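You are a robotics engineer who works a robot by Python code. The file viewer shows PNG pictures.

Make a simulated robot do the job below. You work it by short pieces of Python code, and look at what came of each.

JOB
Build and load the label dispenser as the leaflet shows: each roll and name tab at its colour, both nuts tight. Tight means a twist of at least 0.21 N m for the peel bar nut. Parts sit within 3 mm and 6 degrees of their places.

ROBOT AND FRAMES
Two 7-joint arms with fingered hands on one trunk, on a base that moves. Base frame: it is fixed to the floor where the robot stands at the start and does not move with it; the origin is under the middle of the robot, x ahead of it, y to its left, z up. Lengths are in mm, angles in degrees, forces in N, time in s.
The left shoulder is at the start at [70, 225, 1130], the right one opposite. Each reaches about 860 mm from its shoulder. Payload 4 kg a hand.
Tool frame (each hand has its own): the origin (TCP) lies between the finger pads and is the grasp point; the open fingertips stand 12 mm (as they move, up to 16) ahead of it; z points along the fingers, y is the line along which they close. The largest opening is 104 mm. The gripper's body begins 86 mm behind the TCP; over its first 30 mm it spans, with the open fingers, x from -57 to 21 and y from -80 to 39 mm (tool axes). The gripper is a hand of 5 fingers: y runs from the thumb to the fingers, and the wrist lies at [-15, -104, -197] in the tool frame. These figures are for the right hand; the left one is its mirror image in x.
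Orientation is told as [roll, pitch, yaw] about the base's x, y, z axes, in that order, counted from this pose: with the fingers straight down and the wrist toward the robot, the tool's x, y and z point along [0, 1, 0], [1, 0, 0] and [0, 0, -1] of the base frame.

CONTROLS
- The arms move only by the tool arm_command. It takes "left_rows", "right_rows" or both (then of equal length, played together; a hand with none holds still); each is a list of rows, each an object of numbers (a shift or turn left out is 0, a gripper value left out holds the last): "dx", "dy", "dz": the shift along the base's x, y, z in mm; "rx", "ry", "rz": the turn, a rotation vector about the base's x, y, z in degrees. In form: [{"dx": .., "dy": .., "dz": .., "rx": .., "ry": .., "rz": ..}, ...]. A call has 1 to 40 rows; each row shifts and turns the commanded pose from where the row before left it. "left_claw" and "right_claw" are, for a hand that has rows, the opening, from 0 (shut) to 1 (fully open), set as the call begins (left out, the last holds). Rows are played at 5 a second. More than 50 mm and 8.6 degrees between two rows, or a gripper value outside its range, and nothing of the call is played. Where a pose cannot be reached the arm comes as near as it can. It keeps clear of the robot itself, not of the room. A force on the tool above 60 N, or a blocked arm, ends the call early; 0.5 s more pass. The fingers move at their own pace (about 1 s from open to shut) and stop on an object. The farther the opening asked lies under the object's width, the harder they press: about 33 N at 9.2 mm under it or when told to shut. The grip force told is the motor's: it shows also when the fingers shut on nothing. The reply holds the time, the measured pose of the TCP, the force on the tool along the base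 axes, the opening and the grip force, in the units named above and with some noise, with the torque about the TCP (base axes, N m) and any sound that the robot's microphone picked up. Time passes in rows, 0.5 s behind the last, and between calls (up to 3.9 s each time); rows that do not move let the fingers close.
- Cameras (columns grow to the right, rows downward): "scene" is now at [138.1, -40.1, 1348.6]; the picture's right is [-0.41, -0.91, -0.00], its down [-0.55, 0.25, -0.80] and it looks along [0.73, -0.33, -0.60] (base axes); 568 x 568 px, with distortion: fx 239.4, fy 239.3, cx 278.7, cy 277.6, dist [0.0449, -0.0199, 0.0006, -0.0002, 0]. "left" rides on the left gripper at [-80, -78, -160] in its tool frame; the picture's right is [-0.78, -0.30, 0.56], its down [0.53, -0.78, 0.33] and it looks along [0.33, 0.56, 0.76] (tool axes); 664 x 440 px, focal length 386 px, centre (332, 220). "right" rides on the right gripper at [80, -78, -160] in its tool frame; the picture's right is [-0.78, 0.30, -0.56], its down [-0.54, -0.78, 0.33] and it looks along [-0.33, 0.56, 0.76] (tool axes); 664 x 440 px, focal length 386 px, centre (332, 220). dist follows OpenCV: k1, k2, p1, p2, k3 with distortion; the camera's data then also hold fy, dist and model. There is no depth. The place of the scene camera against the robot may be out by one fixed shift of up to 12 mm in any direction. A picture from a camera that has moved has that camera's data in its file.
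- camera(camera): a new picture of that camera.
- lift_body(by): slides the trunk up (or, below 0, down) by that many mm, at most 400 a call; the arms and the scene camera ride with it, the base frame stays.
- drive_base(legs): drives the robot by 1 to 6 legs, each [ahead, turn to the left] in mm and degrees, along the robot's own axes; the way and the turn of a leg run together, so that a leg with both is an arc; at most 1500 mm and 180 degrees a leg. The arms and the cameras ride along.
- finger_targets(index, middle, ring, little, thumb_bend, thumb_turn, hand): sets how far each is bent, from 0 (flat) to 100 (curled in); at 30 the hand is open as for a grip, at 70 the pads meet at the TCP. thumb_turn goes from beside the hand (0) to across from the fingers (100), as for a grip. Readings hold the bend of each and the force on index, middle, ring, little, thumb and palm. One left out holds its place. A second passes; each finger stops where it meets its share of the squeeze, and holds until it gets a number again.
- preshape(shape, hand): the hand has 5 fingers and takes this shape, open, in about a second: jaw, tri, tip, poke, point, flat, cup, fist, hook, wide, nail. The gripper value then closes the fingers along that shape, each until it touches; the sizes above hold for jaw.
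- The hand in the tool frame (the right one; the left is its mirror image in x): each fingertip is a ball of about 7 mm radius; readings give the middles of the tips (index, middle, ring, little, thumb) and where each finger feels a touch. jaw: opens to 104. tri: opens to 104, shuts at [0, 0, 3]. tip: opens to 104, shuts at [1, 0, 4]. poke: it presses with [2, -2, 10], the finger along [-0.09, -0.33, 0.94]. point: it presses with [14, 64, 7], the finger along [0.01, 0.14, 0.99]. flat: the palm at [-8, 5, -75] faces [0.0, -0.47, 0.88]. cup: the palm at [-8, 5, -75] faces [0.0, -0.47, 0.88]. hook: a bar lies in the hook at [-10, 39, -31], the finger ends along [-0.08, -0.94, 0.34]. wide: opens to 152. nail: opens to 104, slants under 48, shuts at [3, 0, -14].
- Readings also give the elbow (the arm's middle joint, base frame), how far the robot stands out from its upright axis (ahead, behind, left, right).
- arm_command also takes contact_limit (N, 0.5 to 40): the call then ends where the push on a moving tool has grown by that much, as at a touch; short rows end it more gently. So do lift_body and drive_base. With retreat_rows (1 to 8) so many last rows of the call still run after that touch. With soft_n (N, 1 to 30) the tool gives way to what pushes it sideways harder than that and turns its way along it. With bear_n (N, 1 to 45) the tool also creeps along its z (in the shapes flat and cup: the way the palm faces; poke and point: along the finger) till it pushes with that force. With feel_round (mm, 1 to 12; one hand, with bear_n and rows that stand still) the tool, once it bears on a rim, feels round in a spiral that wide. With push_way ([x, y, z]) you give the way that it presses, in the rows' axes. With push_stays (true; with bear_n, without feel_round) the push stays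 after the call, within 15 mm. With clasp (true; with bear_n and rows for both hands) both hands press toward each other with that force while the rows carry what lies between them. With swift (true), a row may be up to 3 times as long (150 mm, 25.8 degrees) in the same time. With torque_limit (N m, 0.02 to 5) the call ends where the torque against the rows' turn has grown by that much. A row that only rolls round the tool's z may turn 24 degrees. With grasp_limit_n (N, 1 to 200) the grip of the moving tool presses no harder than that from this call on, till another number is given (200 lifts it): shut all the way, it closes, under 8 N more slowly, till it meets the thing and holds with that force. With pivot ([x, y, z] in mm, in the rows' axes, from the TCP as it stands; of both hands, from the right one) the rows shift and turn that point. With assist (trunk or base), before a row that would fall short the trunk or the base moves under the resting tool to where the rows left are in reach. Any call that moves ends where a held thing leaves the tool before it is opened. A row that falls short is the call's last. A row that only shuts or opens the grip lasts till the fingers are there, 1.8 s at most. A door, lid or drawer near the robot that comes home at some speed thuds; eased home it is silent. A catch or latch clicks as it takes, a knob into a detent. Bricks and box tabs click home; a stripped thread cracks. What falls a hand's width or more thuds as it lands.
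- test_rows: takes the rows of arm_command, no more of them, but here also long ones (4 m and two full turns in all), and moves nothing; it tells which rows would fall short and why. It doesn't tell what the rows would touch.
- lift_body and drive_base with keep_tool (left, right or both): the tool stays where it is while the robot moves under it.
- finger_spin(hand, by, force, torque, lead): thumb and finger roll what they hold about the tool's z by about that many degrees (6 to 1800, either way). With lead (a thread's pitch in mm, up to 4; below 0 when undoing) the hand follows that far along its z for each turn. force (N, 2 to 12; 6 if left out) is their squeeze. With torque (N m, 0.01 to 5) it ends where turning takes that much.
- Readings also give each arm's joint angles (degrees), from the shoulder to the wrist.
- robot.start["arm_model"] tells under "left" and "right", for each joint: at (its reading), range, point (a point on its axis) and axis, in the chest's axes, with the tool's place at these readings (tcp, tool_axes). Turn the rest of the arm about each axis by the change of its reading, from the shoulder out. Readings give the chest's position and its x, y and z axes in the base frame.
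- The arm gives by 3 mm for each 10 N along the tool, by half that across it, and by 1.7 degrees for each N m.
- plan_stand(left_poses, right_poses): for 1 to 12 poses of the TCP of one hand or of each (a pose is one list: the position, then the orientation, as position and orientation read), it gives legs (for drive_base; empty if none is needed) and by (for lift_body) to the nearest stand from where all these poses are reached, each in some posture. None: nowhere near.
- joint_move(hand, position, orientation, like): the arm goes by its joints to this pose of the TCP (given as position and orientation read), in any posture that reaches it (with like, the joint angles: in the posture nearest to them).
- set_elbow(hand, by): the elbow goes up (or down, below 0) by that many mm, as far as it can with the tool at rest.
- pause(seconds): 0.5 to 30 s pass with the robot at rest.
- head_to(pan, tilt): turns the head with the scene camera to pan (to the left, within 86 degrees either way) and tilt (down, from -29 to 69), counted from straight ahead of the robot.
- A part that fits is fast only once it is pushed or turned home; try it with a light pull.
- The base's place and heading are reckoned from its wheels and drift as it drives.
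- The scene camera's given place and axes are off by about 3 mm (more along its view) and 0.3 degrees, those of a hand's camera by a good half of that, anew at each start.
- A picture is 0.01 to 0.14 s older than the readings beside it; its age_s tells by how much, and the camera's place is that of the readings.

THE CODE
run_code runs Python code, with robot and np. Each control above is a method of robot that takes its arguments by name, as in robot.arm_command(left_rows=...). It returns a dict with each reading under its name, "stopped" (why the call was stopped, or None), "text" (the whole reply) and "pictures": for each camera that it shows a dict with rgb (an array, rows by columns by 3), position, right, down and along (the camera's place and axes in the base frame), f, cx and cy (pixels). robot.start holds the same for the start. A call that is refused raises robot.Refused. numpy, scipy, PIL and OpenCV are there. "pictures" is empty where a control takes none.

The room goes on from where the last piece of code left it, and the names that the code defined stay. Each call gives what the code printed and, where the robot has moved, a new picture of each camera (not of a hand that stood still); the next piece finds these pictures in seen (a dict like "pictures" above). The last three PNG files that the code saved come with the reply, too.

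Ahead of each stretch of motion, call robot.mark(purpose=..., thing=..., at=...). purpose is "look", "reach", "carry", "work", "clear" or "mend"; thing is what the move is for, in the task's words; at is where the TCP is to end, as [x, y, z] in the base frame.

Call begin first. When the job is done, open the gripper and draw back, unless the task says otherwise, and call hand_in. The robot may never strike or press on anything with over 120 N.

Request:
begin()

```text
The code runs in /workdir/runs/start0.
time_s: 0.0
left_position: [623.1, -5.3, 1123.3]
left_orientation: [0.0, -0.1, 0.0]
left_ft_force: [1.0, 0.1, 0.4]
left_moment: [0.0, 0.04, -0.03]
left_grip_width: 103.7
left_grip_force: 0.0
left_shape: jaw
left_bend: [30.0, 30.0, 30.0, 30.0, 30.0, 97.0]
left_finger forces: [0.0, 0.1, 0.0, 0.1, 0.0, 0.1]
left_fingertips: [[-6.6, 58.1, 3.3], [10.9, 59.2, 4.0], [28.4, 60.0, -0.4], [42.7, 56.8, -19.7], [-0.4, -58.9, 2.4]]
left_joint angles: [80.9, -5.1, -34.3, 74.8, 21.6, -113.6, 38.1]
left_elbow: [394.0, 188.4, 1094.8]
right_position: [381.3, -477.1, 1031.2]
right_orientation: [-0.1, 0.0, -0.1]
right_ft_force: [-0.9, 0.1, -0.5]
right_moment: [0.03, 0.0, 0.01]
right_grip_width: 103.5
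right_grip_force: 0.0
right_shape: jaw
right_bend: [30.0, 30.0, 30.0, 30.0, 30.0, 97.0]
right_finger forces: [0.0, 0.0, 0.0, 0.0, 0.0, 0.0]
right_fingertips: [[6.0, 57.5, 3.4], [-11.1, 58.6, 4.0], [-26.9, 58.7, -0.1], [-42.8, 57.0, -18.6], [-0.1, -58.8, 2.1]]
right_joint angles: [42.0, 123.2, -42.4, 120.7, 107.8, -45.0, 8.8]
right_elbow: [-29.9, -508.0, 1268.1]
trunk travel left (down, up): [-625.0, 315.0]
robot x, y, heading: [-3.3, -2.2, 0.2]
stands out: [699.0, 270.0, 308.0, 579.0]
chest position: [0.0, -1.0, 1129.7]
chest axes: [[1.0, 0.0, -0.0002], [0.0, 1.0, 0.0002], [0.0002, -0.0002, 1.0]]
head pan, tilt: [-24.4, 36.9]
at 0 s; pictures: scene, right, left
```

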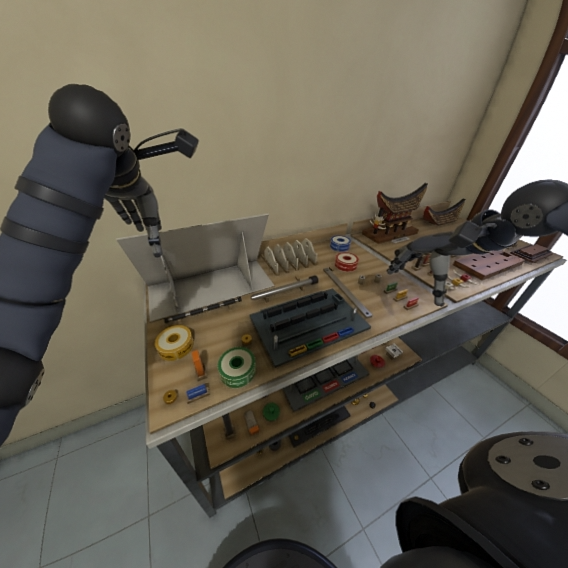

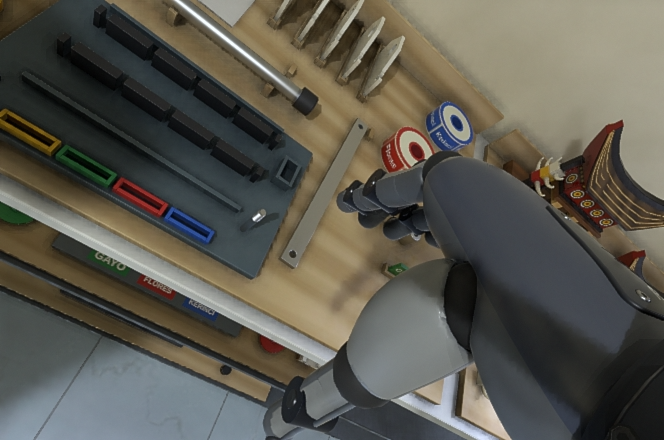

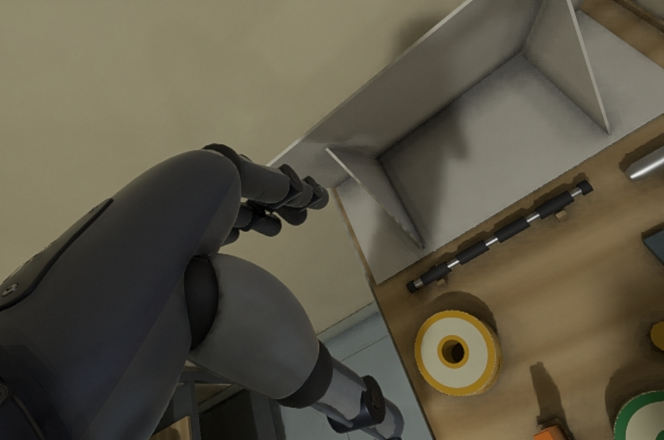

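```python
from PIL import Image
import cv2, os, json
print(os.getcwd(), os.listdir('.'))
print(robot.start.keys())
for k,v in robot.start['pictures'].items():
    print(k,{kk:vv for kk,vv in v.items() if kk!='rgb'})
def crop(p,x0,y0,x1,y1,s,name):
    im=Image.fromarray(np.asarray(p['rgb']).astype(np.uint8)).crop((x0,y0,x1,y1))
    im=im.resize((int((x1-x0)*s),int((y1-y0)*s)),Image.LANCZOS); im.save(name); return im
P=robot.start['pictures']
crop(P['scene'],110,190,360,440,4,'a.png')
crop(P['scene'],300,160,568,428,4,'b.png')
crop(P['right'],0,0,500,400,2.4,'c.png')
print(robot.start['arm_model'])
```

```text
/workdir/runs/start0 ['now.json', '.link', '.new', '.mark', '.shown', 'printed.txt', 'pics']
dict_keys(['stopped', 'text', 'time_s', 'left_position', 'left_orientation', 'left_ft_force', 'left_moment', 'left_grip_width', 'left_grip_force', 'left_shape', 'left_bend', 'left_finger forces', 'left_fingertips', 'left_joint angles', 'left_elbow', 'right_position', 'right_orientation', 'right_ft_force', 'right_moment', 'right_grip_width', 'right_grip_force', 'right_shape', 'right_bend', 'right_finger forces', 'right_fingertips', 'right_joint angles', 'right_elbow', 'trunk travel left (down, up)', 'robot x, y, heading', 'stands out', 'chest position', 'chest axes', 'head pan, tilt', 'pictures', 'arm_model'])
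scene {'position': array([ 138.1,  -40.1, 1348.6]), 'right': array([-4.123e-01, -9.110e-01, -1.000e-04]), 'down': array([-0.5477,  0.248 , -0.7991]), 'along': array([ 0.728 , -0.3294, -0.6012]), 'f': 239.4, 'cx': 278.7, 'cy': 277.6, 'fy': 239.3, 'dist': array([ 0.0449, -0.0199,  0.0006, -0.0002,  0.    ]), 'model': 'radial', 'age_s': 0.1}
right {'position': array([ 302.5, -398.6, 1190.6]), 'right': array([ 0.2971, -0.7772,  0.5547]), 'down': array([-0.7759, -0.5351, -0.3342]), 'along': array([ 0.5566, -0.3311, -0.7619]), 'f': 386.3, 'cx': 332.0, 'cy': 220.0, 'age_s': 0.079}
left {'position': array([ 546.4,  -85.2, 1283.9]), 'right': array([-0.2959, -0.7759, -0.5572]), 'down': array([-0.7769,  0.5348, -0.3323]), 'along': array([ 0.5558,  0.3345, -0.761 ]), 'f': 386.3, 'cx': 332.0, 'cy': 220.0, 'age_s': 0.106}
{'left': {'at': [80.9, -5.15, -34.29, 74.8, 21.58, -113.58, 38.06], 'range': [[-66.0, 170.0], [-23.0, 147.0], [-147.0, 147.0], [2.0, 144.0], [-164.0, 164.0], [-115.0, 115.0], [-172.0, 172.0]], 'point': [[69.8, 155.2, 0.0], [69.8, 225.2, 0.0], [167.2, 216.3, -15.6], [396.0, 184.4, -35.4], [447.8, 129.6, 32.0], [518.6, 10.5, 190.9], [551.7, 10.5, 147.0]], 'axis': [[0.0, -1.0, 0.0002], [0.1581, 0.0002, 0.9874], [-0.9834, 0.0898, 0.1574], [-0.1623, -0.823, -0.5444], [-0.3357, 0.5649, -0.7538], [-0.4922, -0.7875, -0.3709], [-0.6018, 0.0, 0.7987]], 'slides': [False, False, False, False, False, False, False], 'tcp': [623.0, -4.5, -6.4], 'tool_axes': [[-0.0002, 1.0, -0.0002], [1.0, 0.0002, 0.0], [0.0, -0.0002, -1.0]]}, 'right': {'at': [42.02, 123.2, -42.44, 120.71, 107.78, -45.04, 8.83], 'range': [[-66.0, 170.0], [-23.0, 147.0], [-147.0, 147.0], [2.0, 144.0], [-164.0, 164.0], [-115.0, 115.0], [-172.0, 172.0]], 'point': [[69.8, -154.8, 0.1], [69.8, -224.8, 0.1], [33.5, -307.6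, 40.4], [-32.6, -508.3, 135.9], [68.1, -515.6, 129.4], [275.4, -492.4, 99.1], [308.5, -492.4, 55.2]], 'axis': [[0.0, -1.0, 0.0002], [-0.7428, -0.0001, -0.6695], [-0.3666, -0.8367, 0.4069], [0.0879, 0.4042, 0.9104], [0.9835, 0.1096, -0.1436], [0.1235, -0.9881, 0.0914], [0.6017, 0.0013, -0.7987]], 'slides': [False, False, False, False, False, False, False], 'tcp': [379.8, -477.2, -98.1], 'tool_axes': [[-0.0009, 1.0, 0.001], [1.0, 0.0009, -0.0002], [-0.0002, 0.001, -1.0]]}}
at 0 s; pictures: a.png, b.png, c.png
```

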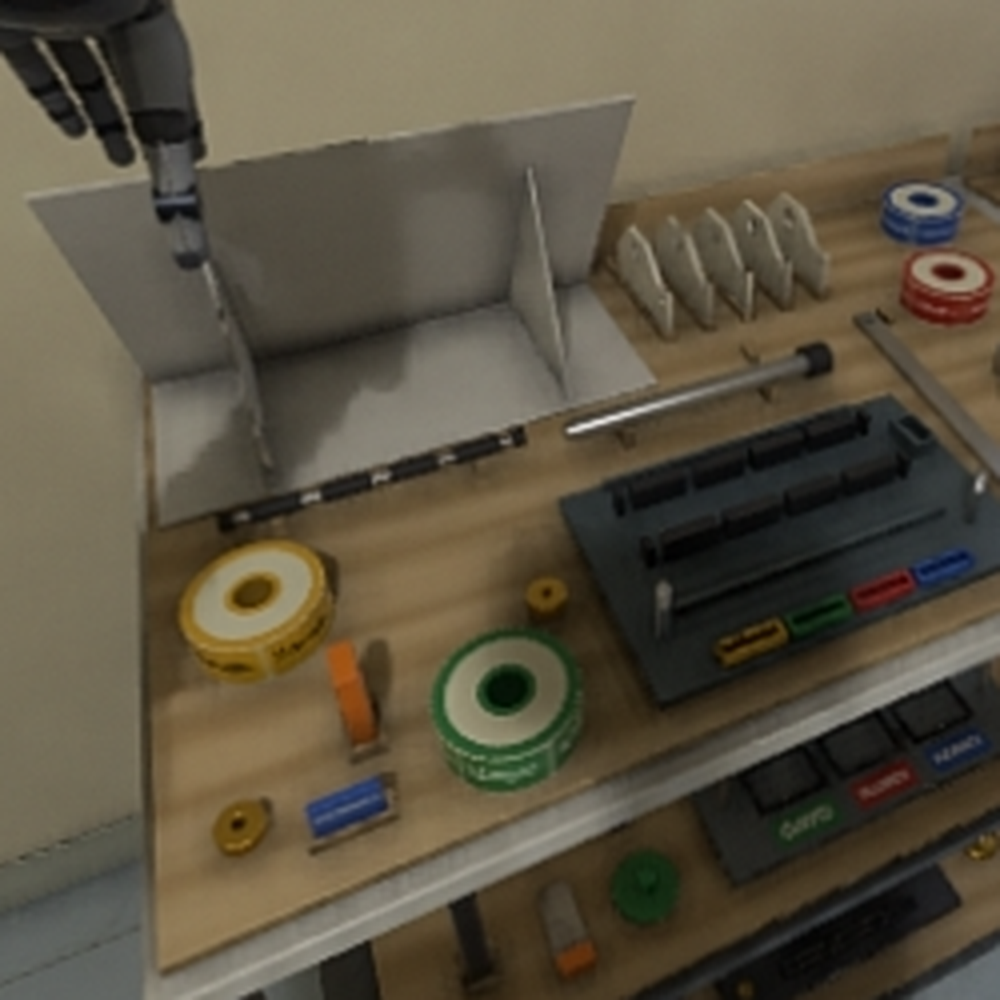

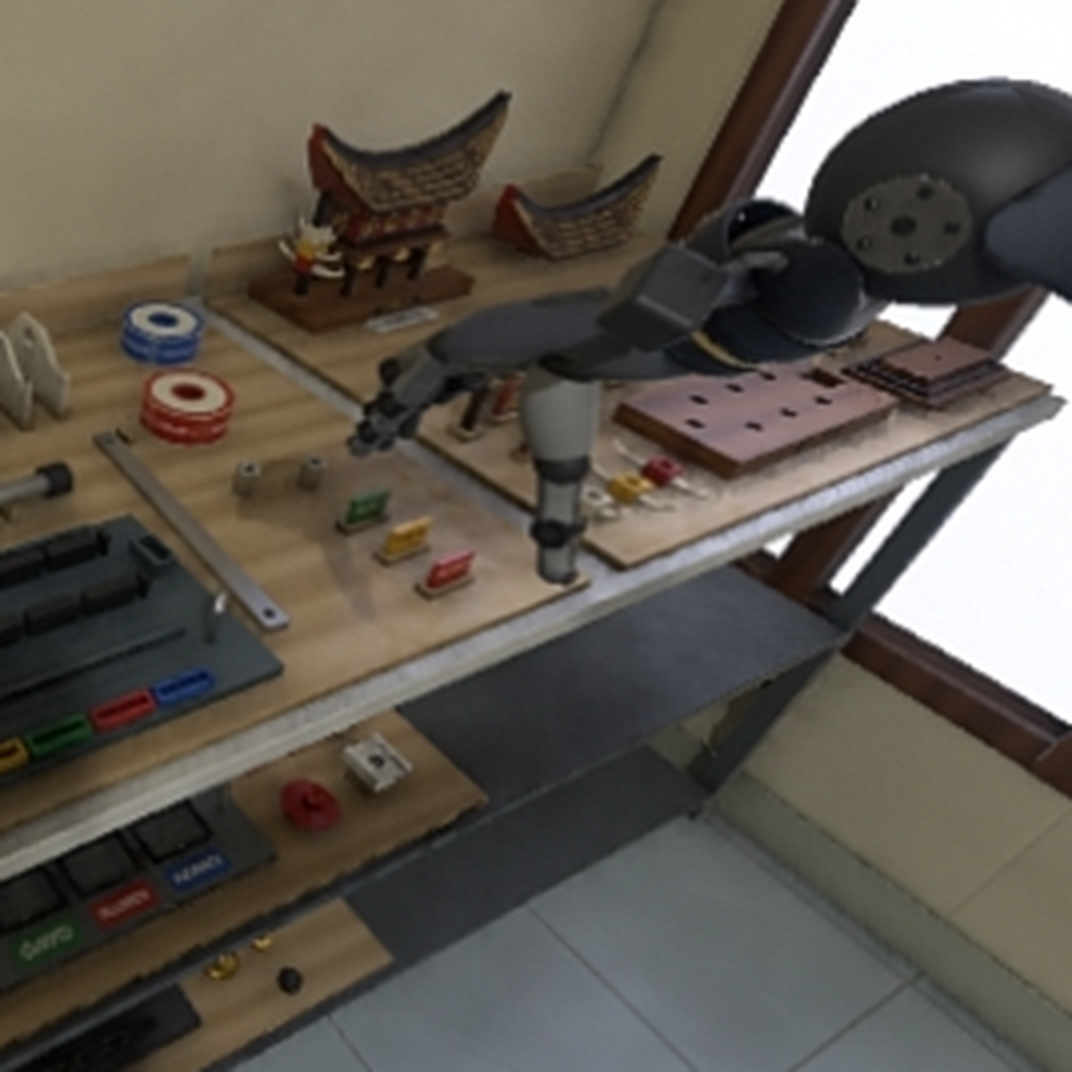

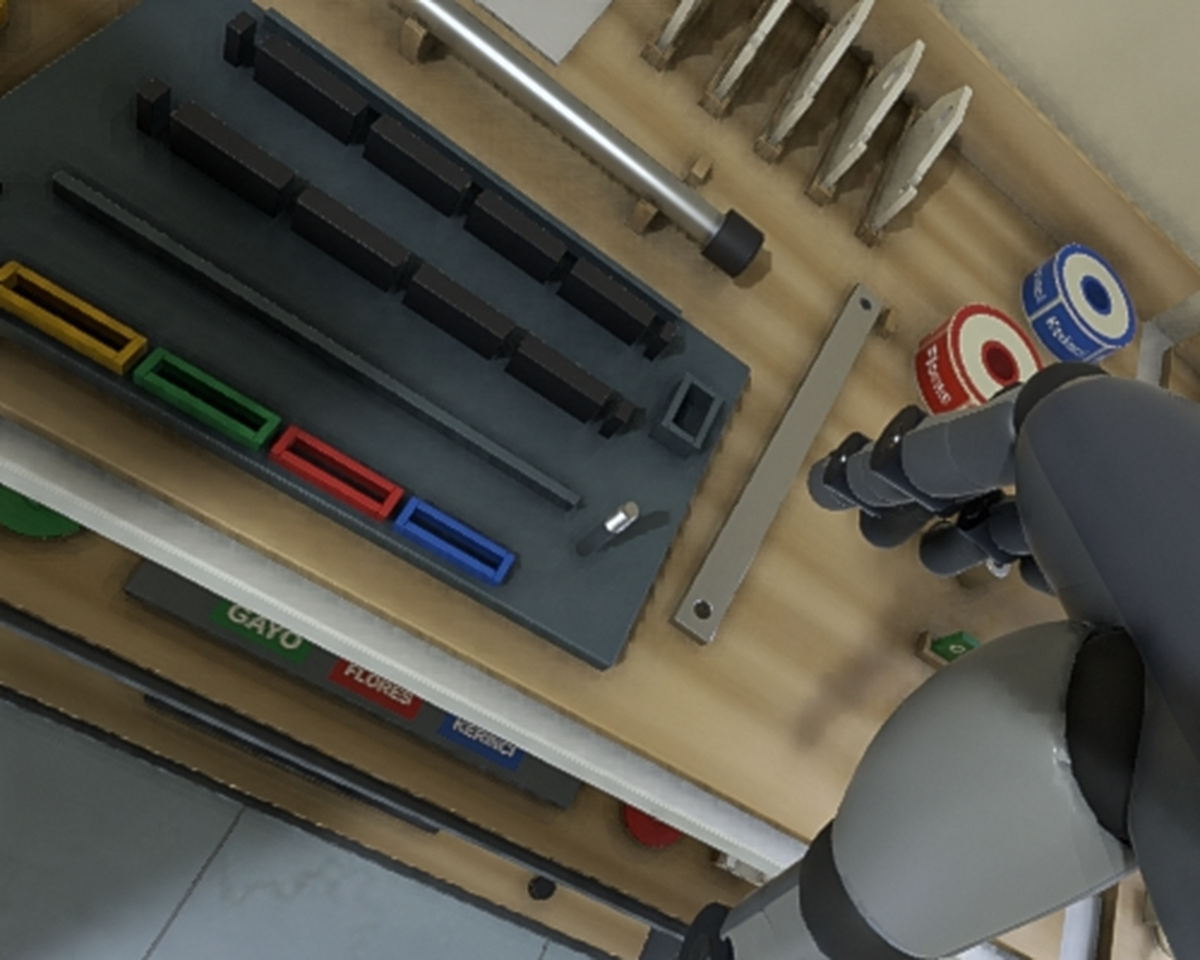

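```python
from scipy.spatial.transform import Rotation as Rot
np.set_printoptions(precision=1,suppress=True,linewidth=160)
def ray(p,u,v):
    if 'dist' in p and p.get('dist') is not None:
        K=np.array([[p['f'],0,p['cx']],[0,p.get('fy',p['f']),p['cy']],[0,0,1.]])
        xy=cv2.undistortPoints(np.array([[[u,v]]],float),K,np.array(p['dist'],float))[0,0]
    else:
        xy=np.array([(u-p['cx'])/p['f'],(v-p['cy'])/p['f']])
    d=xy[0]*np.array(p['right'])+xy[1]*np.array(p['down'])+np.array(p['along'])
    return np.array(p['position'],float),d/np.linalg.norm(d)
def onz(p,u,v,z):
    o,d=ray(p,u,v); return o+d*(z-o[2])/d[2]
def proj(p,X):
    X=np.atleast_2d(np.array(X,float))-np.array(p['position'])
    c=np.stack([X@p['right'],X@p['down'],X@p['along']],1)
    x=c[:,0]/c[:,2]; y=c[:,1]/c[:,2]
    if 'dist' in p and p.get('dist') is not None:
        k1,k2,p1,p2,k3=p['dist']; r2=x*x+y*y; g=1+k1*r2+k2*r2*r2+k3*r2**3
        x,y=x*g+2*p1*x*y+p2*(r2+2*x*x), y*g+p1*(r2+2*y*y)+2*p2*x*y
    return np.stack([p['f']*x+p['cx'],p.get('fy',p['f'])*y+p['cy']],1).squeeze()
def tri(*obs):
    A=np.zeros((3,3)); b=np.zeros(3); rs=[]
    for p,u,v in obs:
        o,d=ray(p,u,v); M=np.eye(3)-np.outer(d,d); A+=M; b+=M@o; rs.append((o,M))
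    X=np.linalg.solve(A,b)
    return X,[round(float(np.linalg.norm(M@(X-o))),1) for o,M in rs]
S,R0,L0=P['scene'],P['right'],P['left']
def a2(u,v): return (110+u/4,190+v/4)
def b2(u,v): return (300+u/4,160+v/4)
def c2(u,v): return (u/2.4,v/2.4)
print('base front right corner',tri((S,*b2(283,668)),(R0,*c2(608,664))))
print('peel bar hole',tri((S,*b2(269,613)),(R0,*c2(703,609))))
print('yellow roll',tri((S,*a2(255,592)),(L0,454,351)))
print('stand top left',tri((S,*a2(28,197)),(L0,266,166)))
print('stand rib L top',tri((S,*a2(205,262)),(L0,327,149)))
print('stand rib L bot',tri((S,*a2(270,472)),(L0,423,247)))
print('stand rib R bot',tri((S,*a2(566,398)),(L0,609,132)))
print('stand rib R back',tri((S,*a2(513,303)),(L0,522,52)))
print('stand rib L back',tri((S,*a2(240,360)),(L0,378,157)))
print('stand base FL',tri((S,*a2(160,526)),(L0,377,285)))
print('stand base FR',tri((S,*a2(657,383)),(R0,*c2(558,63))))
print('blue roll',tri((S,*b2(162,320)),(R0,*c2(1096,293))))
crop(L0,250,0,664,440,2.4,'a.png')
```

```text
base front right corner (array([ 478.9, -511.2,  773.5]), [3.7, 3.7])
peel bar hole (array([ 536.1, -548.4,  765.6]), [3.1, 3.1])
yellow roll (array([633. ,  36.9, 832. ]), [5.4, 5.4])
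stand top left (array([ 867.3,  104.4, 1018.5]), [18.3, 18.3])
stand rib L top (array([886.2,  31.6, 946.7]), [3.0, 3.0])
stand rib L bot (array([769.5,  17.9, 813.9]), [5.9, 5.9])
stand rib R bot (array([ 775.9, -229.5,  803.9]), [7.4, 7.4])
stand rib R back (array([ 959.3, -233.4,  790.9]), [6.3, 6.3])
stand rib L back (array([960.8,  24.5, 793.2]), [11.3, 11.3])
stand base FL (array([763.6, 103.5, 796.3]), [3.8, 3.8])
stand base FR (array([ 798.6, -320.1,  769.8]), [0.1, 0.1])
blue roll (array([ 974.2, -751.5,  791.4]), [4.6, 4.6])
at 0 s; pictures: a.png
```

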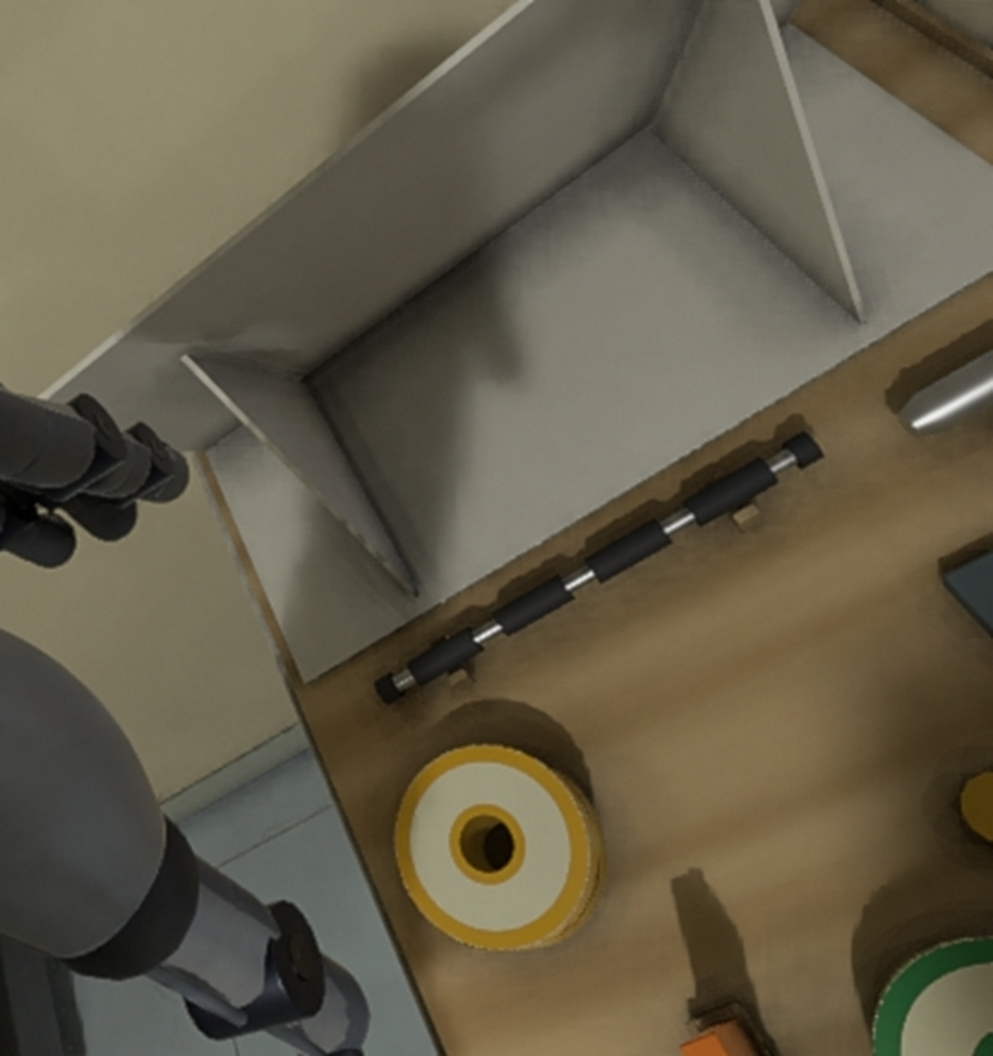

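```python
for uv in [(0,468),(75,437),(147,408),(497,365),(568,396)]:
    print(uv,onz(S,*uv,0))
print(onz(L0,317,338,0),onz(L0,376,312,0))
for uv in [(150,433),(262,240),(349,222),(450,308),(562,258),(146,290)]:
    print(uv,onz(S,*uv,770))
crop(S,0,300,300,568,3,'a.png')
crop(S,300,0,568,400,2.5,'b.png')
```

```text
(0, 468) [986.5 960.5   0. ]
(75, 437) [999.2 666.5   0. ]
(147, 408) [1001.4  345.9   -0. ]
(497, 365) [  390.9 -1642.      0. ]
(568, 396) [  103.2 -1799.      0. ]
[1050.2  721.     0. ] [1025.3  445.5    0. ]
(150, 433) [449.8 120.1 770. ]
(262, 240) [1162.9 -410.8  770. ]
(349, 222) [1158. -947.  770.]
(450, 308) [ 443.4 -815.5  770. ]
(562, 258) [  456.7 -1552.    770. ]
(146, 290) [972.6 124.1 770. ]
at 0 s; pictures: a.png, b.png
```

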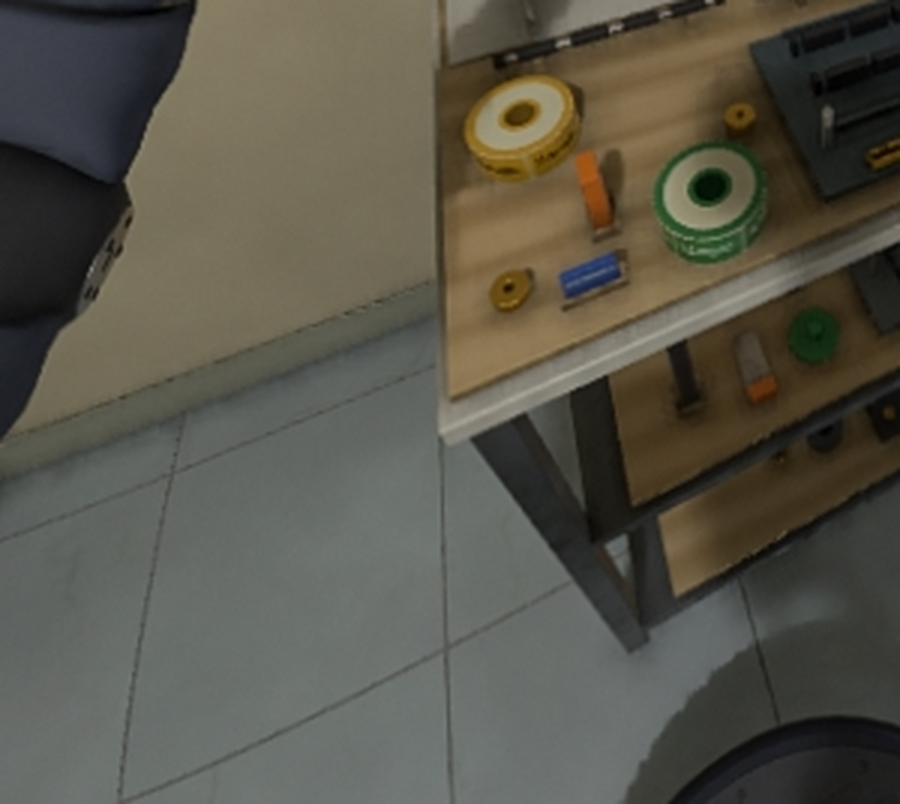

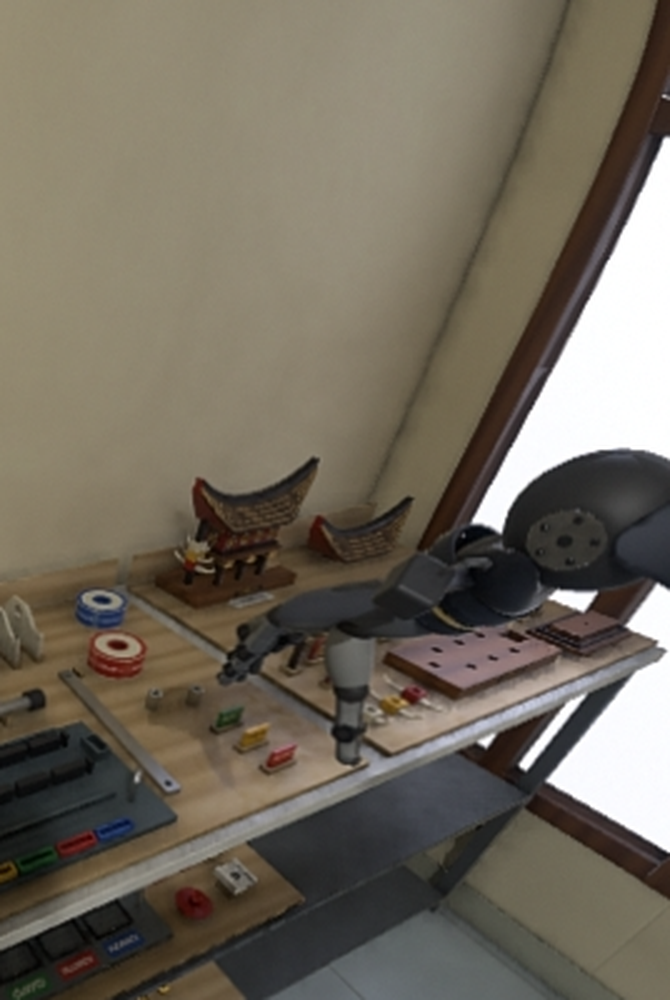

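```python
robot.mark(purpose="look",thing="leaflet",at=[623,-5,1123])
r=robot.head_to(pan=45,tilt=20)
print(r['text'])
```

```text
time_s: 1.8
left_position: [623.1, -5.3, 1123.3]
left_orientation: [0.0, -0.1, 0.0]
left_ft_force: [0.9, 0.1, 0.3]
left_moment: [-0.01, 0.0, -0.01]
left_grip_width: 103.7
left_grip_force: 0.1
left_shape: jaw
left_bend: [30.0, 30.0, 30.0, 30.0, 30.0, 97.0]
left_finger forces: [0.1, 0.0, 0.0, 0.1, 0.0, 0.1]
left_fingertips: [[-6.6, 58.1, 3.3], [10.9, 59.2, 4.0], [28.4, 60.0, -0.4], [42.7, 56.8, -19.7], [-0.4, -58.9, 2.4]]
left_joint angles: [80.9, -5.1, -34.3, 74.8, 21.6, -113.6, 38.1]
left_elbow: [394.0, 188.4, 1094.8]
right_position: [381.3, -477.1, 1031.2]
right_orientation: [-0.1, 0.0, -0.1]
right_ft_force: [-0.4, 0.5, 0.1]
right_moment: [-0.02, -0.01, -0.02]
right_grip_width: 103.5
right_grip_force: 0.1
right_shape: jaw
right_bend: [30.0, 30.0, 30.0, 30.0, 30.0, 97.0]
right_finger forces: [0.0, 0.0, 0.1, 0.0, 0.0, 0.0]
right_fingertips: [[6.0, 57.5, 3.4], [-11.1, 58.6, 4.0], [-26.9, 58.7, -0.1], [-42.8, 57.0, -18.6], [-0.1, -58.8, 2.1]]
right_joint angles: [42.0, 123.2, -42.4, 120.7, 107.8, -45.0, 8.8]
right_elbow: [-29.9, -508.0, 1268.1]
trunk travel left (down, up): [-625.0, 315.0]
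robot x, y, heading: [-3.3, -2.2, 0.2]
stands out: [699.0, 270.0, 308.0, 579.0]
chest position: [-0.1, -1.0, 1129.7]
chest axes: [[1.0, 0.0, -0.0001], [0.0, 1.0, 0.0002], [0.0001, -0.0002, 1.0]]
head pan, tilt: [45.0, 19.9]
at 2 s; pictures: scene
```

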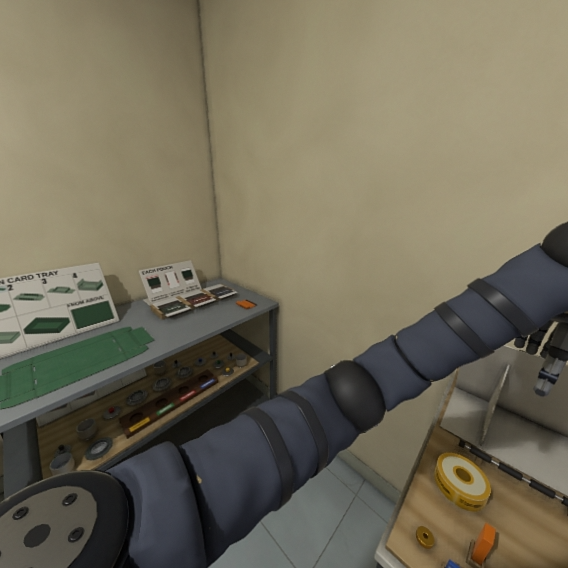

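```python
S1=seen['scene']
crop(S1,300,330,568,568,4,'a.png')
crop(S,0,370,200,500,5,'b.png')
crop(L0,240,100,440,380,4,'c.png')
# top edge as the cut of two planes
def plane(p,a,b):
    o,d1=ray(p,*a); _,d2=ray(p,*b); n=np.cross(d1,d2); n/=np.linalg.norm(n); return o,n
o,n=plane(L0,(270,164),(470,0))
for uv in [a2(28,197),a2(633,97)]:
    oo,d=ray(S,*uv); t=((o-oo)@n)/(d@n); print(oo+t*d)
print(os.listdir('pics'))
```

```text
[ 806.6  105.2 1056.9]
[ 818.  -311.3 1050.7]
['001_scene.png', '001_right.png', '000_scene.png', '000_left.json', '003_right.png', '001_right.json', '000_left.png', '003_left.json', '000_scene.json', '003_scene.json', '003_scene.png', '000_right.png', '001_left.png', '001_left.json', '003_right.json', '003_left.png', '001_scene.json', '000_right.json']
at 2 s; pictures: a.png, b.png, c.png
```

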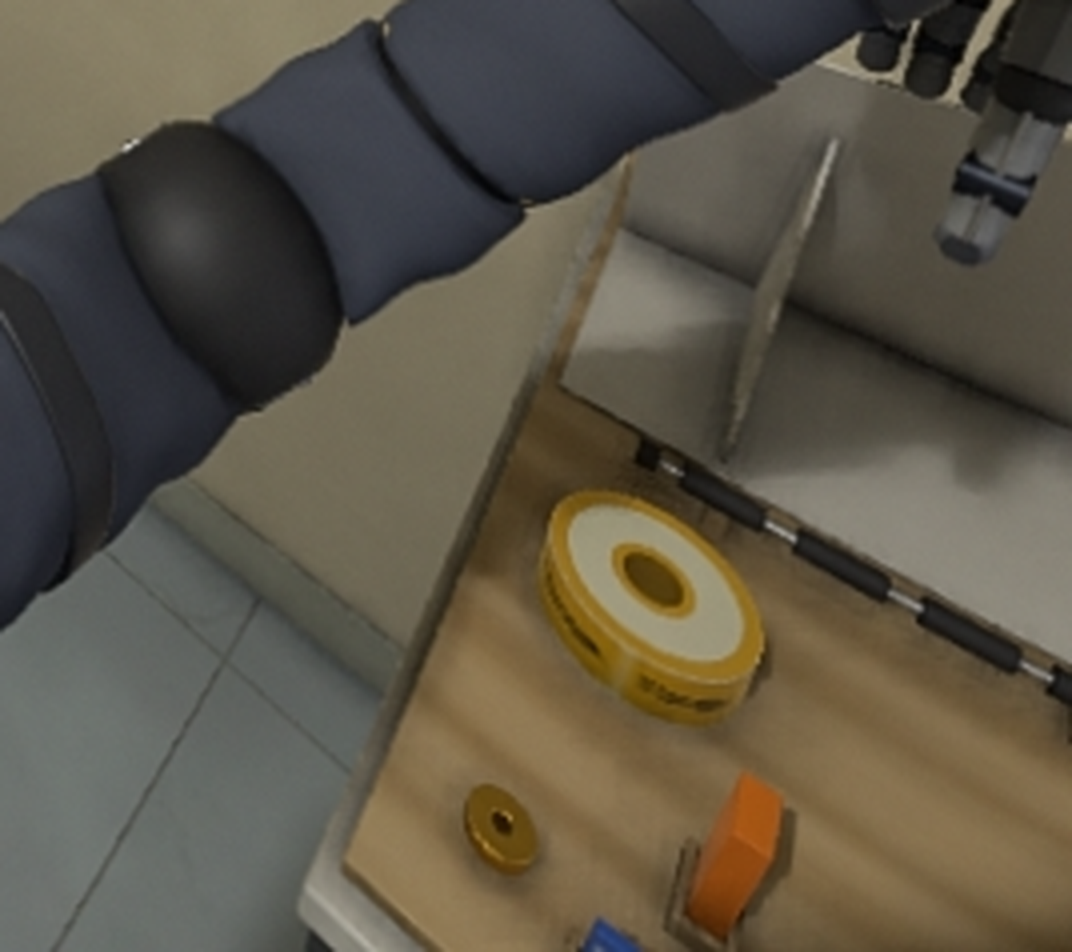

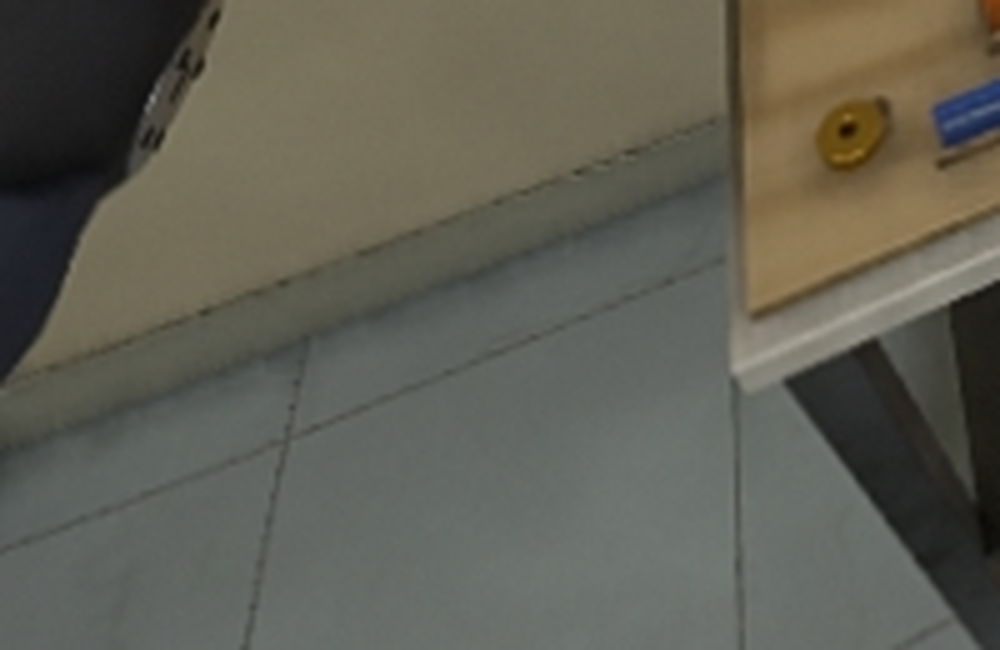

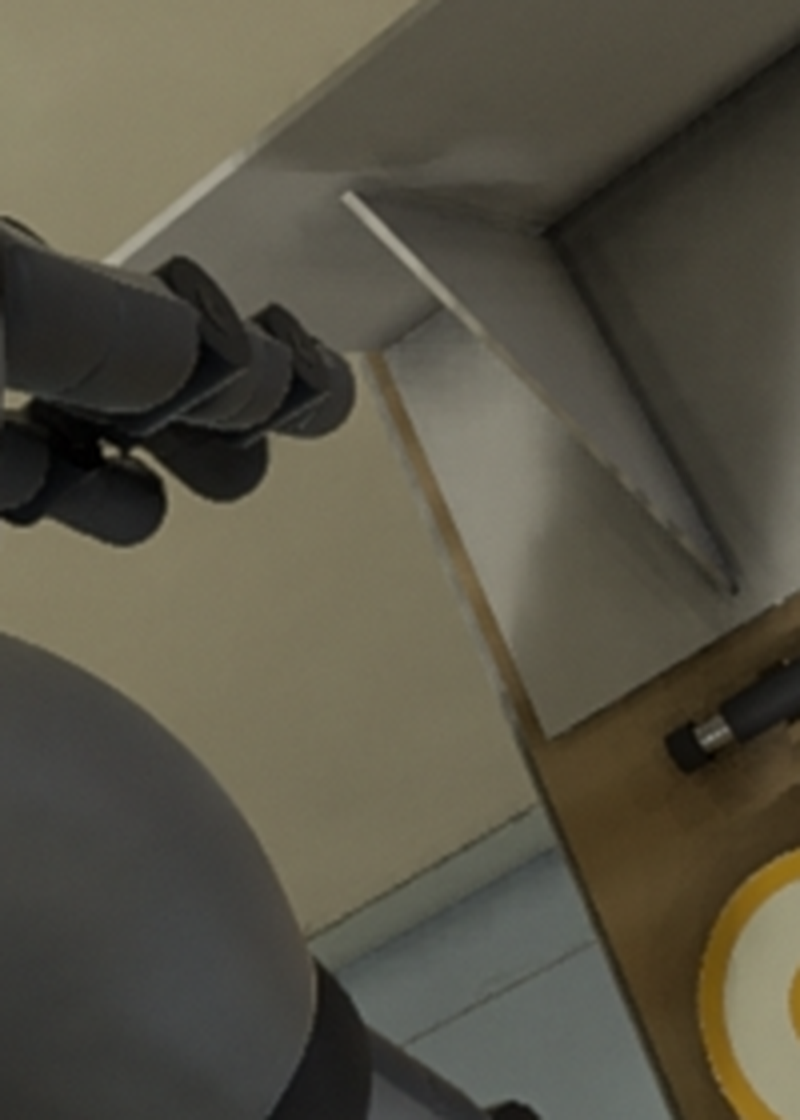

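```python
for uv in [(5,448),(305,338),(725,178)]:
    print(onz(S,uv[0]/5,370+uv[1]/5,0))
for uv in [(150,503),(257,598),(380,693)]:
    print(onz(S1,300+uv[0]/4,330+uv[1]/4,0))
for uv in [(335,972),(555,848)]:
    print(onz(L0,240+uv[0]/4,100+uv[1]/4,0))
print('bench corner',tri((S,735/5,370+378/5),(S1,300+303/4,330+895/4)), onz(S,735/5,370+378/5,765),onz(S,750/5,370+315/5,770))
AM=robot.start['arm_model']
RD=np.array([[0,1,0],[1,0,0],[0,0,-1.]]).T
def Rori(o): return Rot.from_euler('xyz',o,degrees=True).as_matrix()@RD
def oriR(R): return Rot.from_matrix(R@RD.T).as_euler('xyz',degrees=True)
def fk(h,q,full=False):
    m=AM[h]; R=np.eye(3); t=np.zeros(3); pts=[]
    for i in range(7):
        a=np.array(m['axis'][i]); a=a/np.linalg.norm(a); p=np.array(m['point'][i])
        pts.append(R@p+t)
        Ri=Rot.from_rotvec(a*np.radians(q[i]-m['at'][i])).as_matrix()
        t=t+R@(p-Ri@p); R=R@Ri
    P=R@np.array(m['tcp'])+t; RT=R@np.array(m['tool_axes']).T
    return (P,RT,pts) if full else (P,RT)
for h in ['left','right']:
    P_,R_,pts=fk(h,AM[h]['at'],True); print(P_,oriR(R_)); print(np.linalg.norm(np.diff(pts,axis=0),axis=1))
import inspect
print([m for m in dir(robot) if not m.startswith('_')])
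```

```text
[1026.2  967.9    0. ]
[1024.4  728.5    0. ]
[1019.6  355.6    0. ]
[1009.9  501.9    0. ]
[1006.1  345.1   -0. ]
[1015.4  198.1    0. ]
[1019.1  697.8    0. ]
[1020.3  435.3    0. ]
bench corner (array([415. , 121.7, 784.6]), [4.4, 4.4]) [429.8 127.6 765. ] [449.8 120.1 770. ]
[623.   -4.5  -6.4] [-0.  0.  0.]
[ 70.   99.  231.9 101.1 210.8  55. ]
[ 379.8 -477.2  -98.1] [0.1 0.  0.1]
[ 70.   99.  231.9 101.2 210.8  55. ]
['Refused', 'start']
at 2 s; pictures: none, as the robot has not moved
```

```python
pts={'yellow':(a2(255,592),805),'green':(a2(507,688),812),'nutA':(a2(238,825),787),'nutB':(a2(546,593),795),'orange':(a2(345,662),820),'bluetab':(a2(348,805),795),
'rollerL':(a2(230,520),790),'rollerR':(a2(520,435),790),'axletip':(a2(568,431),792),'axlehead':(a2(815,360),792),'div1':(a2(633,230),860),'div5':(a2(787,197),860),
'red':(b2(188,392),810),'blue':(b2(162,320),805),'sp1':(b2(247,468),795),'sp2':(b2(313,463),795),'gtab':(b2(367,503),800),'ytab':(b2(408,530),800),'rtab':(b2(450,563),800),
'barfar':(b2(105,440),782),'barnear':(b2(269,613),782),'baseFL':(a2(660,700),785),'baseBL':(a2(560,498),785),'baseBR':(a2(893,397),785),'baseFR':(b2(283,668),785),
'postL':(a2(663,632),785),'postR':(b2(210,640),785),'socket':(b2(150,548),800),'slotY':(a2(750,638),795),'slotB':(a2(943,563),795)}
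for k,(uv,z) in pts.items(): print(k,onz(S,*uv,z))
import time
```

```text
yellow [661.   46.6 805. ]
green [508.4 -91.3 812. ]
nutA [504.3  73.4 787. ]
nutB [ 582.8 -139.9  795. ]
orange [564.1  -2.4 820. ]
bluetab [484.4  13.  795. ]
rollerL [757.3  60.1 790. ]
rollerR [ 758.7 -173.6  790. ]
axletip [ 744.2 -212.5  792. ]
axlehead [ 743.1 -460.5  792. ]
div1 [ 933.2 -353.2  860. ]
div5 [ 930.3 -531.1  860. ]
red [ 796.8 -651.7  810. ]
blue [ 946.2 -728.1  805. ]
sp1 [ 680.5 -635.6  795. ]
sp2 [ 661.  -698.4  795. ]
gtab [ 589.3 -693.   800. ]
ytab [ 546.5 -696.9  800. ]
rtab [ 500.9 -695.1  800. ]
barfar [ 791.  -549.7  782. ]
barnear [ 528.3 -534.3  782. ]
baseFL [ 476.8 -182.6  785. ]
baseBL [ 677.5 -181.9  785. ]
baseBR [ 673.2 -502.   785. ]
baseFR [ 476.  -501.6  785. ]
postL [ 524.5 -205.8  785. ]
postR [ 521.8 -469.3  785. ]
socket [ 618.3 -478.9  800. ]
slotY [ 488.6 -255.2  795. ]
slotB [ 488.5 -416.3  795. ]
at 2 s; pictures: none, as the robot has not moved
```

```python
from scipy.optimize import minimize, least_squares
from matplotlib.path import Path as MPath
```

```text
Traceback (most recent call last):
  File "code8", line 3, in <module>
    from matplotlib.path import Path as MPath
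ModuleNotFoundError: No module named 'matplotlib'
at 2 s; pictures: none, as the robot has not moved
```

```python
from scipy.optimize import minimize, least_squares
CAM={}
for h,p in (('left',L0),('right',R0)):
    st=robot.start; Rt=Rori(st[h+'_orientation']); Pt=np.array(st[h+'_position'])
    CAM[h]=dict(position=Rt.T@(p['position']-Pt),right=Rt.T@p['right'],down=Rt.T@p['down'],along=Rt.T@p['along'])
    print(h,{k:np.round(v,3).tolist() for k,v in CAM[h].items()})
def camat(h,P,R):
    c=CAM[h]; return dict(position=np.array(P)+R@c['position'],right=R@c['right'],down=R@c['down'],along=R@c['along'],f=386.3,cx=332.,cy=220.)
mask=np.zeros((440,664),np.uint8)
cv2.fillPoly(mask,[np.array([(0,283),(110,198),(170,158),(215,143),(290,165),(329,195),(282,228),(240,240),(225,255),(290,290),(330,350),(385,385),(405,440),(0,440)])],1)
free=(1-mask).astype(np.uint8); free[0,:]=0; free[-1,:]=0; free[:,0]=0; free[:,-1]=0
from scipy.ndimage import distance_transform_edt as edt, map_coordinates
SD=edt(free)-edt(1-free)
def sdist(uv,h):
    uv=np.atleast_2d(uv).copy()
    if h=='right': uv[:,0]=664-uv[:,0]
    c=np.clip(uv,[0,0],[663,439]); return map_coordinates(SD,[c[:,1],c[:,0]],order=1)-np.linalg.norm(uv-c,axis=1)
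def Rz(a): return Rot.from_euler('z',a,degrees=True).as_matrix()
def Rx(a): return Rot.from_euler('x',a,degrees=True).as_matrix()
def Ry(a): return Rot.from_euler('y',a,degrees=True).as_matrix()
def rod(a,t):
    K=np.array([[0,-a[2],a[1]],[a[2],0,-a[0]],[-a[1],a[0],0]]); return np.eye(3)+np.sin(t)*K+(1-np.cos(t))*K@K
AX={h:[np.array(a)/np.linalg.norm(a) for a in AM[h]['axis']] for h in AM}
PT={h:np.array(AM[h]['point']) for h in AM}
def fk(h,q,full=False):
    m=AM[h]; R=np.eye(3); t=np.zeros(3); pts=[]
    for i in range(7):
        p=PT[h][i]; pts.append(R@p+t)
        Ri=rod(AX[h][i],np.radians(q[i]-m['at'][i]))
        t=t+R@(p-Ri@p); R=R@Ri
    P=R@np.array(m['tcp'])+t; RT=R@np.array(m['tool_axes']).T
    return (P,RT,np.array(pts)) if full else (P,RT)
def fkw(h,q,base):  # base = x,y,heading,chest z
    P,R,pts=fk(h,q,True); Rb=Rz(base[2]); o=np.array([base[0],base[1],base[3]])
    return Rb@P+o,Rb@R,pts@Rb.T+o
def handpts(h):
    s=1 if h=='right' else -1
    L=[(6,59,3,9),(-11,59,4,9),(-28,60,0,9),(-43,57,-19,9),(0,-60,2,9),(0,-55,-40,14),(6,60,-35,14),(-40,55,-50,14),(-15,15,-90,42),(-15,-40,-110,42),(-15,-70,-155,45),(-15,-104,-197,55),(80,-78,-160,35)]
    A=np.array(L,float); A[:,0]*=s; return A
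top=np.array([812,0,1053.]); bot=np.array([962,0,783.])
LP=np.array([bot+(top-bot)*t+np.array([0,y,0]) for t in (0.03,0.5,0.97) for y in (95,-103,-301)])
def clear(h,P,R,pts):
    A=handpts(h); W=A[:,:3]@R.T+P; rr=A[:,3]
    arm=np.array([pts[3]+(pts[5]-pts[3])*t for t in (0,.33,.66,1)]); W=np.vstack([W,arm]); rr=np.r_[rr,[55]*4]
    cw=1030-W[:,0]-rr
    e=(top-bot)[[0,2]]; w=W[:,[0,2]]-bot[[0,2]]; t=np.clip(w@e/(e@e),0,1); cp=np.linalg.norm(w-t[:,None]*e,axis=1)-rr
    return cw.min(),cp.min()
def viewcost(x,h,base,verbose=False,LPs=LP):
    q=x[:7]; b=list(base); b[3]=x[7]*10
    P,R,pts=fkw(h,q,b); c=camat(h,P,R)
    dep=(LPs-c['position'])@c['along']
    if dep.min()<30: return 1e3-dep.min()
    uv=proj(c,LPs); sd=sdist(uv,h)
    up=(top-bot)/np.linalg.norm(top-bot)
    rv=np.linalg.norm(proj(c,LPs+up)-uv,axis=1)
    cw,cp=clear(h,P,R,pts)
    cost=-10*np.log(rv.mean())-10*np.log(rv.min())+0.05*np.maximum(8-sd,0).sum()+0.5*max(30-cw,0)+0.5*max(35-cp,0)
    if verbose: print('cam',c['position'],'TCP',P,'ori',oriR(R),'q',q,'z',b[3],'res',np.round(rv,2).tolist(),'sd',sd,'clear',cw,cp)
    return cost
rng=np.random.default_rng(0)
def search(h,base,n=8,LPs=LP):
    bd=[(a+6,b-6) for a,b in AM[h]['range']]+[(113,143)]
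    bd[3]=(18,138)
    out=[]
    for i in range(n):
        x0=np.array([rng.uniform(60,110),rng.uniform(-10,40),rng.uniform(-100,100),rng.uniform(20,60),rng.uniform(-120,120),rng.uniform(-100,100),rng.uniform(-150,150),130])
        r=minimize(viewcost,x0,args=(h,base,False,LPs),bounds=bd,method='L-BFGS-B',options=dict(maxiter=150))
        out.append((r.fun,r.x))
    out.sort(key=lambda t:t[0]); return out
t0=time.time()
for base in [(120,-340,0,0),(120,-340,-40,0)]:
    o=search('left',base,10); print(base)
    for f,x in o[:2]: print(round(f,1)); viewcost(x,'left',base,True)
print(time.time()-t0)
```

```text
left {'position': [-79.9, -76.42, -160.734], 'right': [-0.776, -0.297, 0.557], 'down': [0.535, -0.777, 0.331], 'along': [0.334, 0.554, 0.762]}
right {'position': [78.084, -78.937, -159.537], 'right': [-0.778, 0.298, -0.553], 'down': [-0.536, -0.775, 0.335], 'along': [-0.329, 0.557, 0.762]}
(120, -340, 0, 0)
2.5
cam [ 754.4  228.2 1004.2] TCP [800.9  51.9 934.9] ori [-109.4   44.5    2.4] q [  58.    17.1   66.3   37.5 -150.4   97.1 -141.9] z 1155.6705507792508 res [0.73, 0.68, 0.57, 1.46, 1.02, 0.77, 4.3, 1.72, 1.08] sd [ 11.3   8.7  65.7  96.4 103.9  64.6   8.9  31.6   9.1] clear 173.39604241185202 35.00000002958678
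3.0
cam [624.4 179.3 842. ] TCP [754.4  34.  835.9] ori [-114.9    1.    18.8] q [ 35.7  24.   13.6  18.5 -47.1  77.8 158.5] z 1144.503586626972 res [1.01, 0.79, 0.65, 1.48, 1.03, 0.8, 2.38, 1.41, 1.01] sd [ 58.7  27.5   4.2  53.  112.5  60.3   5.   65.1  61.2] clear 206.44965183213912 95.07296786785545
(120, -340, -40, 0)
5.2
cam [446.1  -6.  796.8] TCP [638.3  20.7 817. ] ori [-48.4 -71.7  28.2] q [ -3.3  -1.5 104.7  86.  -61.2  80.7  95.6] z 1130.0 res [0.71, 0.74, 0.79, 0.81, 0.85, 0.9, 0.92, 0.98, 1.05] sd [  2.5 125.    8.   17.9 131.   21.5  33.2  67.6   8.3] clear 357.36388853768653 210.82765836841318
6.1
cam [ 808.8 -460.6 1121.8] TCP [ 926.6 -315.6 1065.6] ori [ 68.4  57.3 -22.3] q [  77.1   21.8  -24.7   36.1  -20.4 -108.2  -57.9] z 1164.6734583310235 res [0.56, 0.58, 0.48, 0.81, 0.94, 0.96, 1.27, 1.76, 2.8] sd [148.  147.9   8.2  93.1 128.8  82.8   9.   20.4  47.9] clear 30.01590187231409 34.99999999974395
19.349011659622192
at 2 s; pictures: none, as the robot has not moved
```

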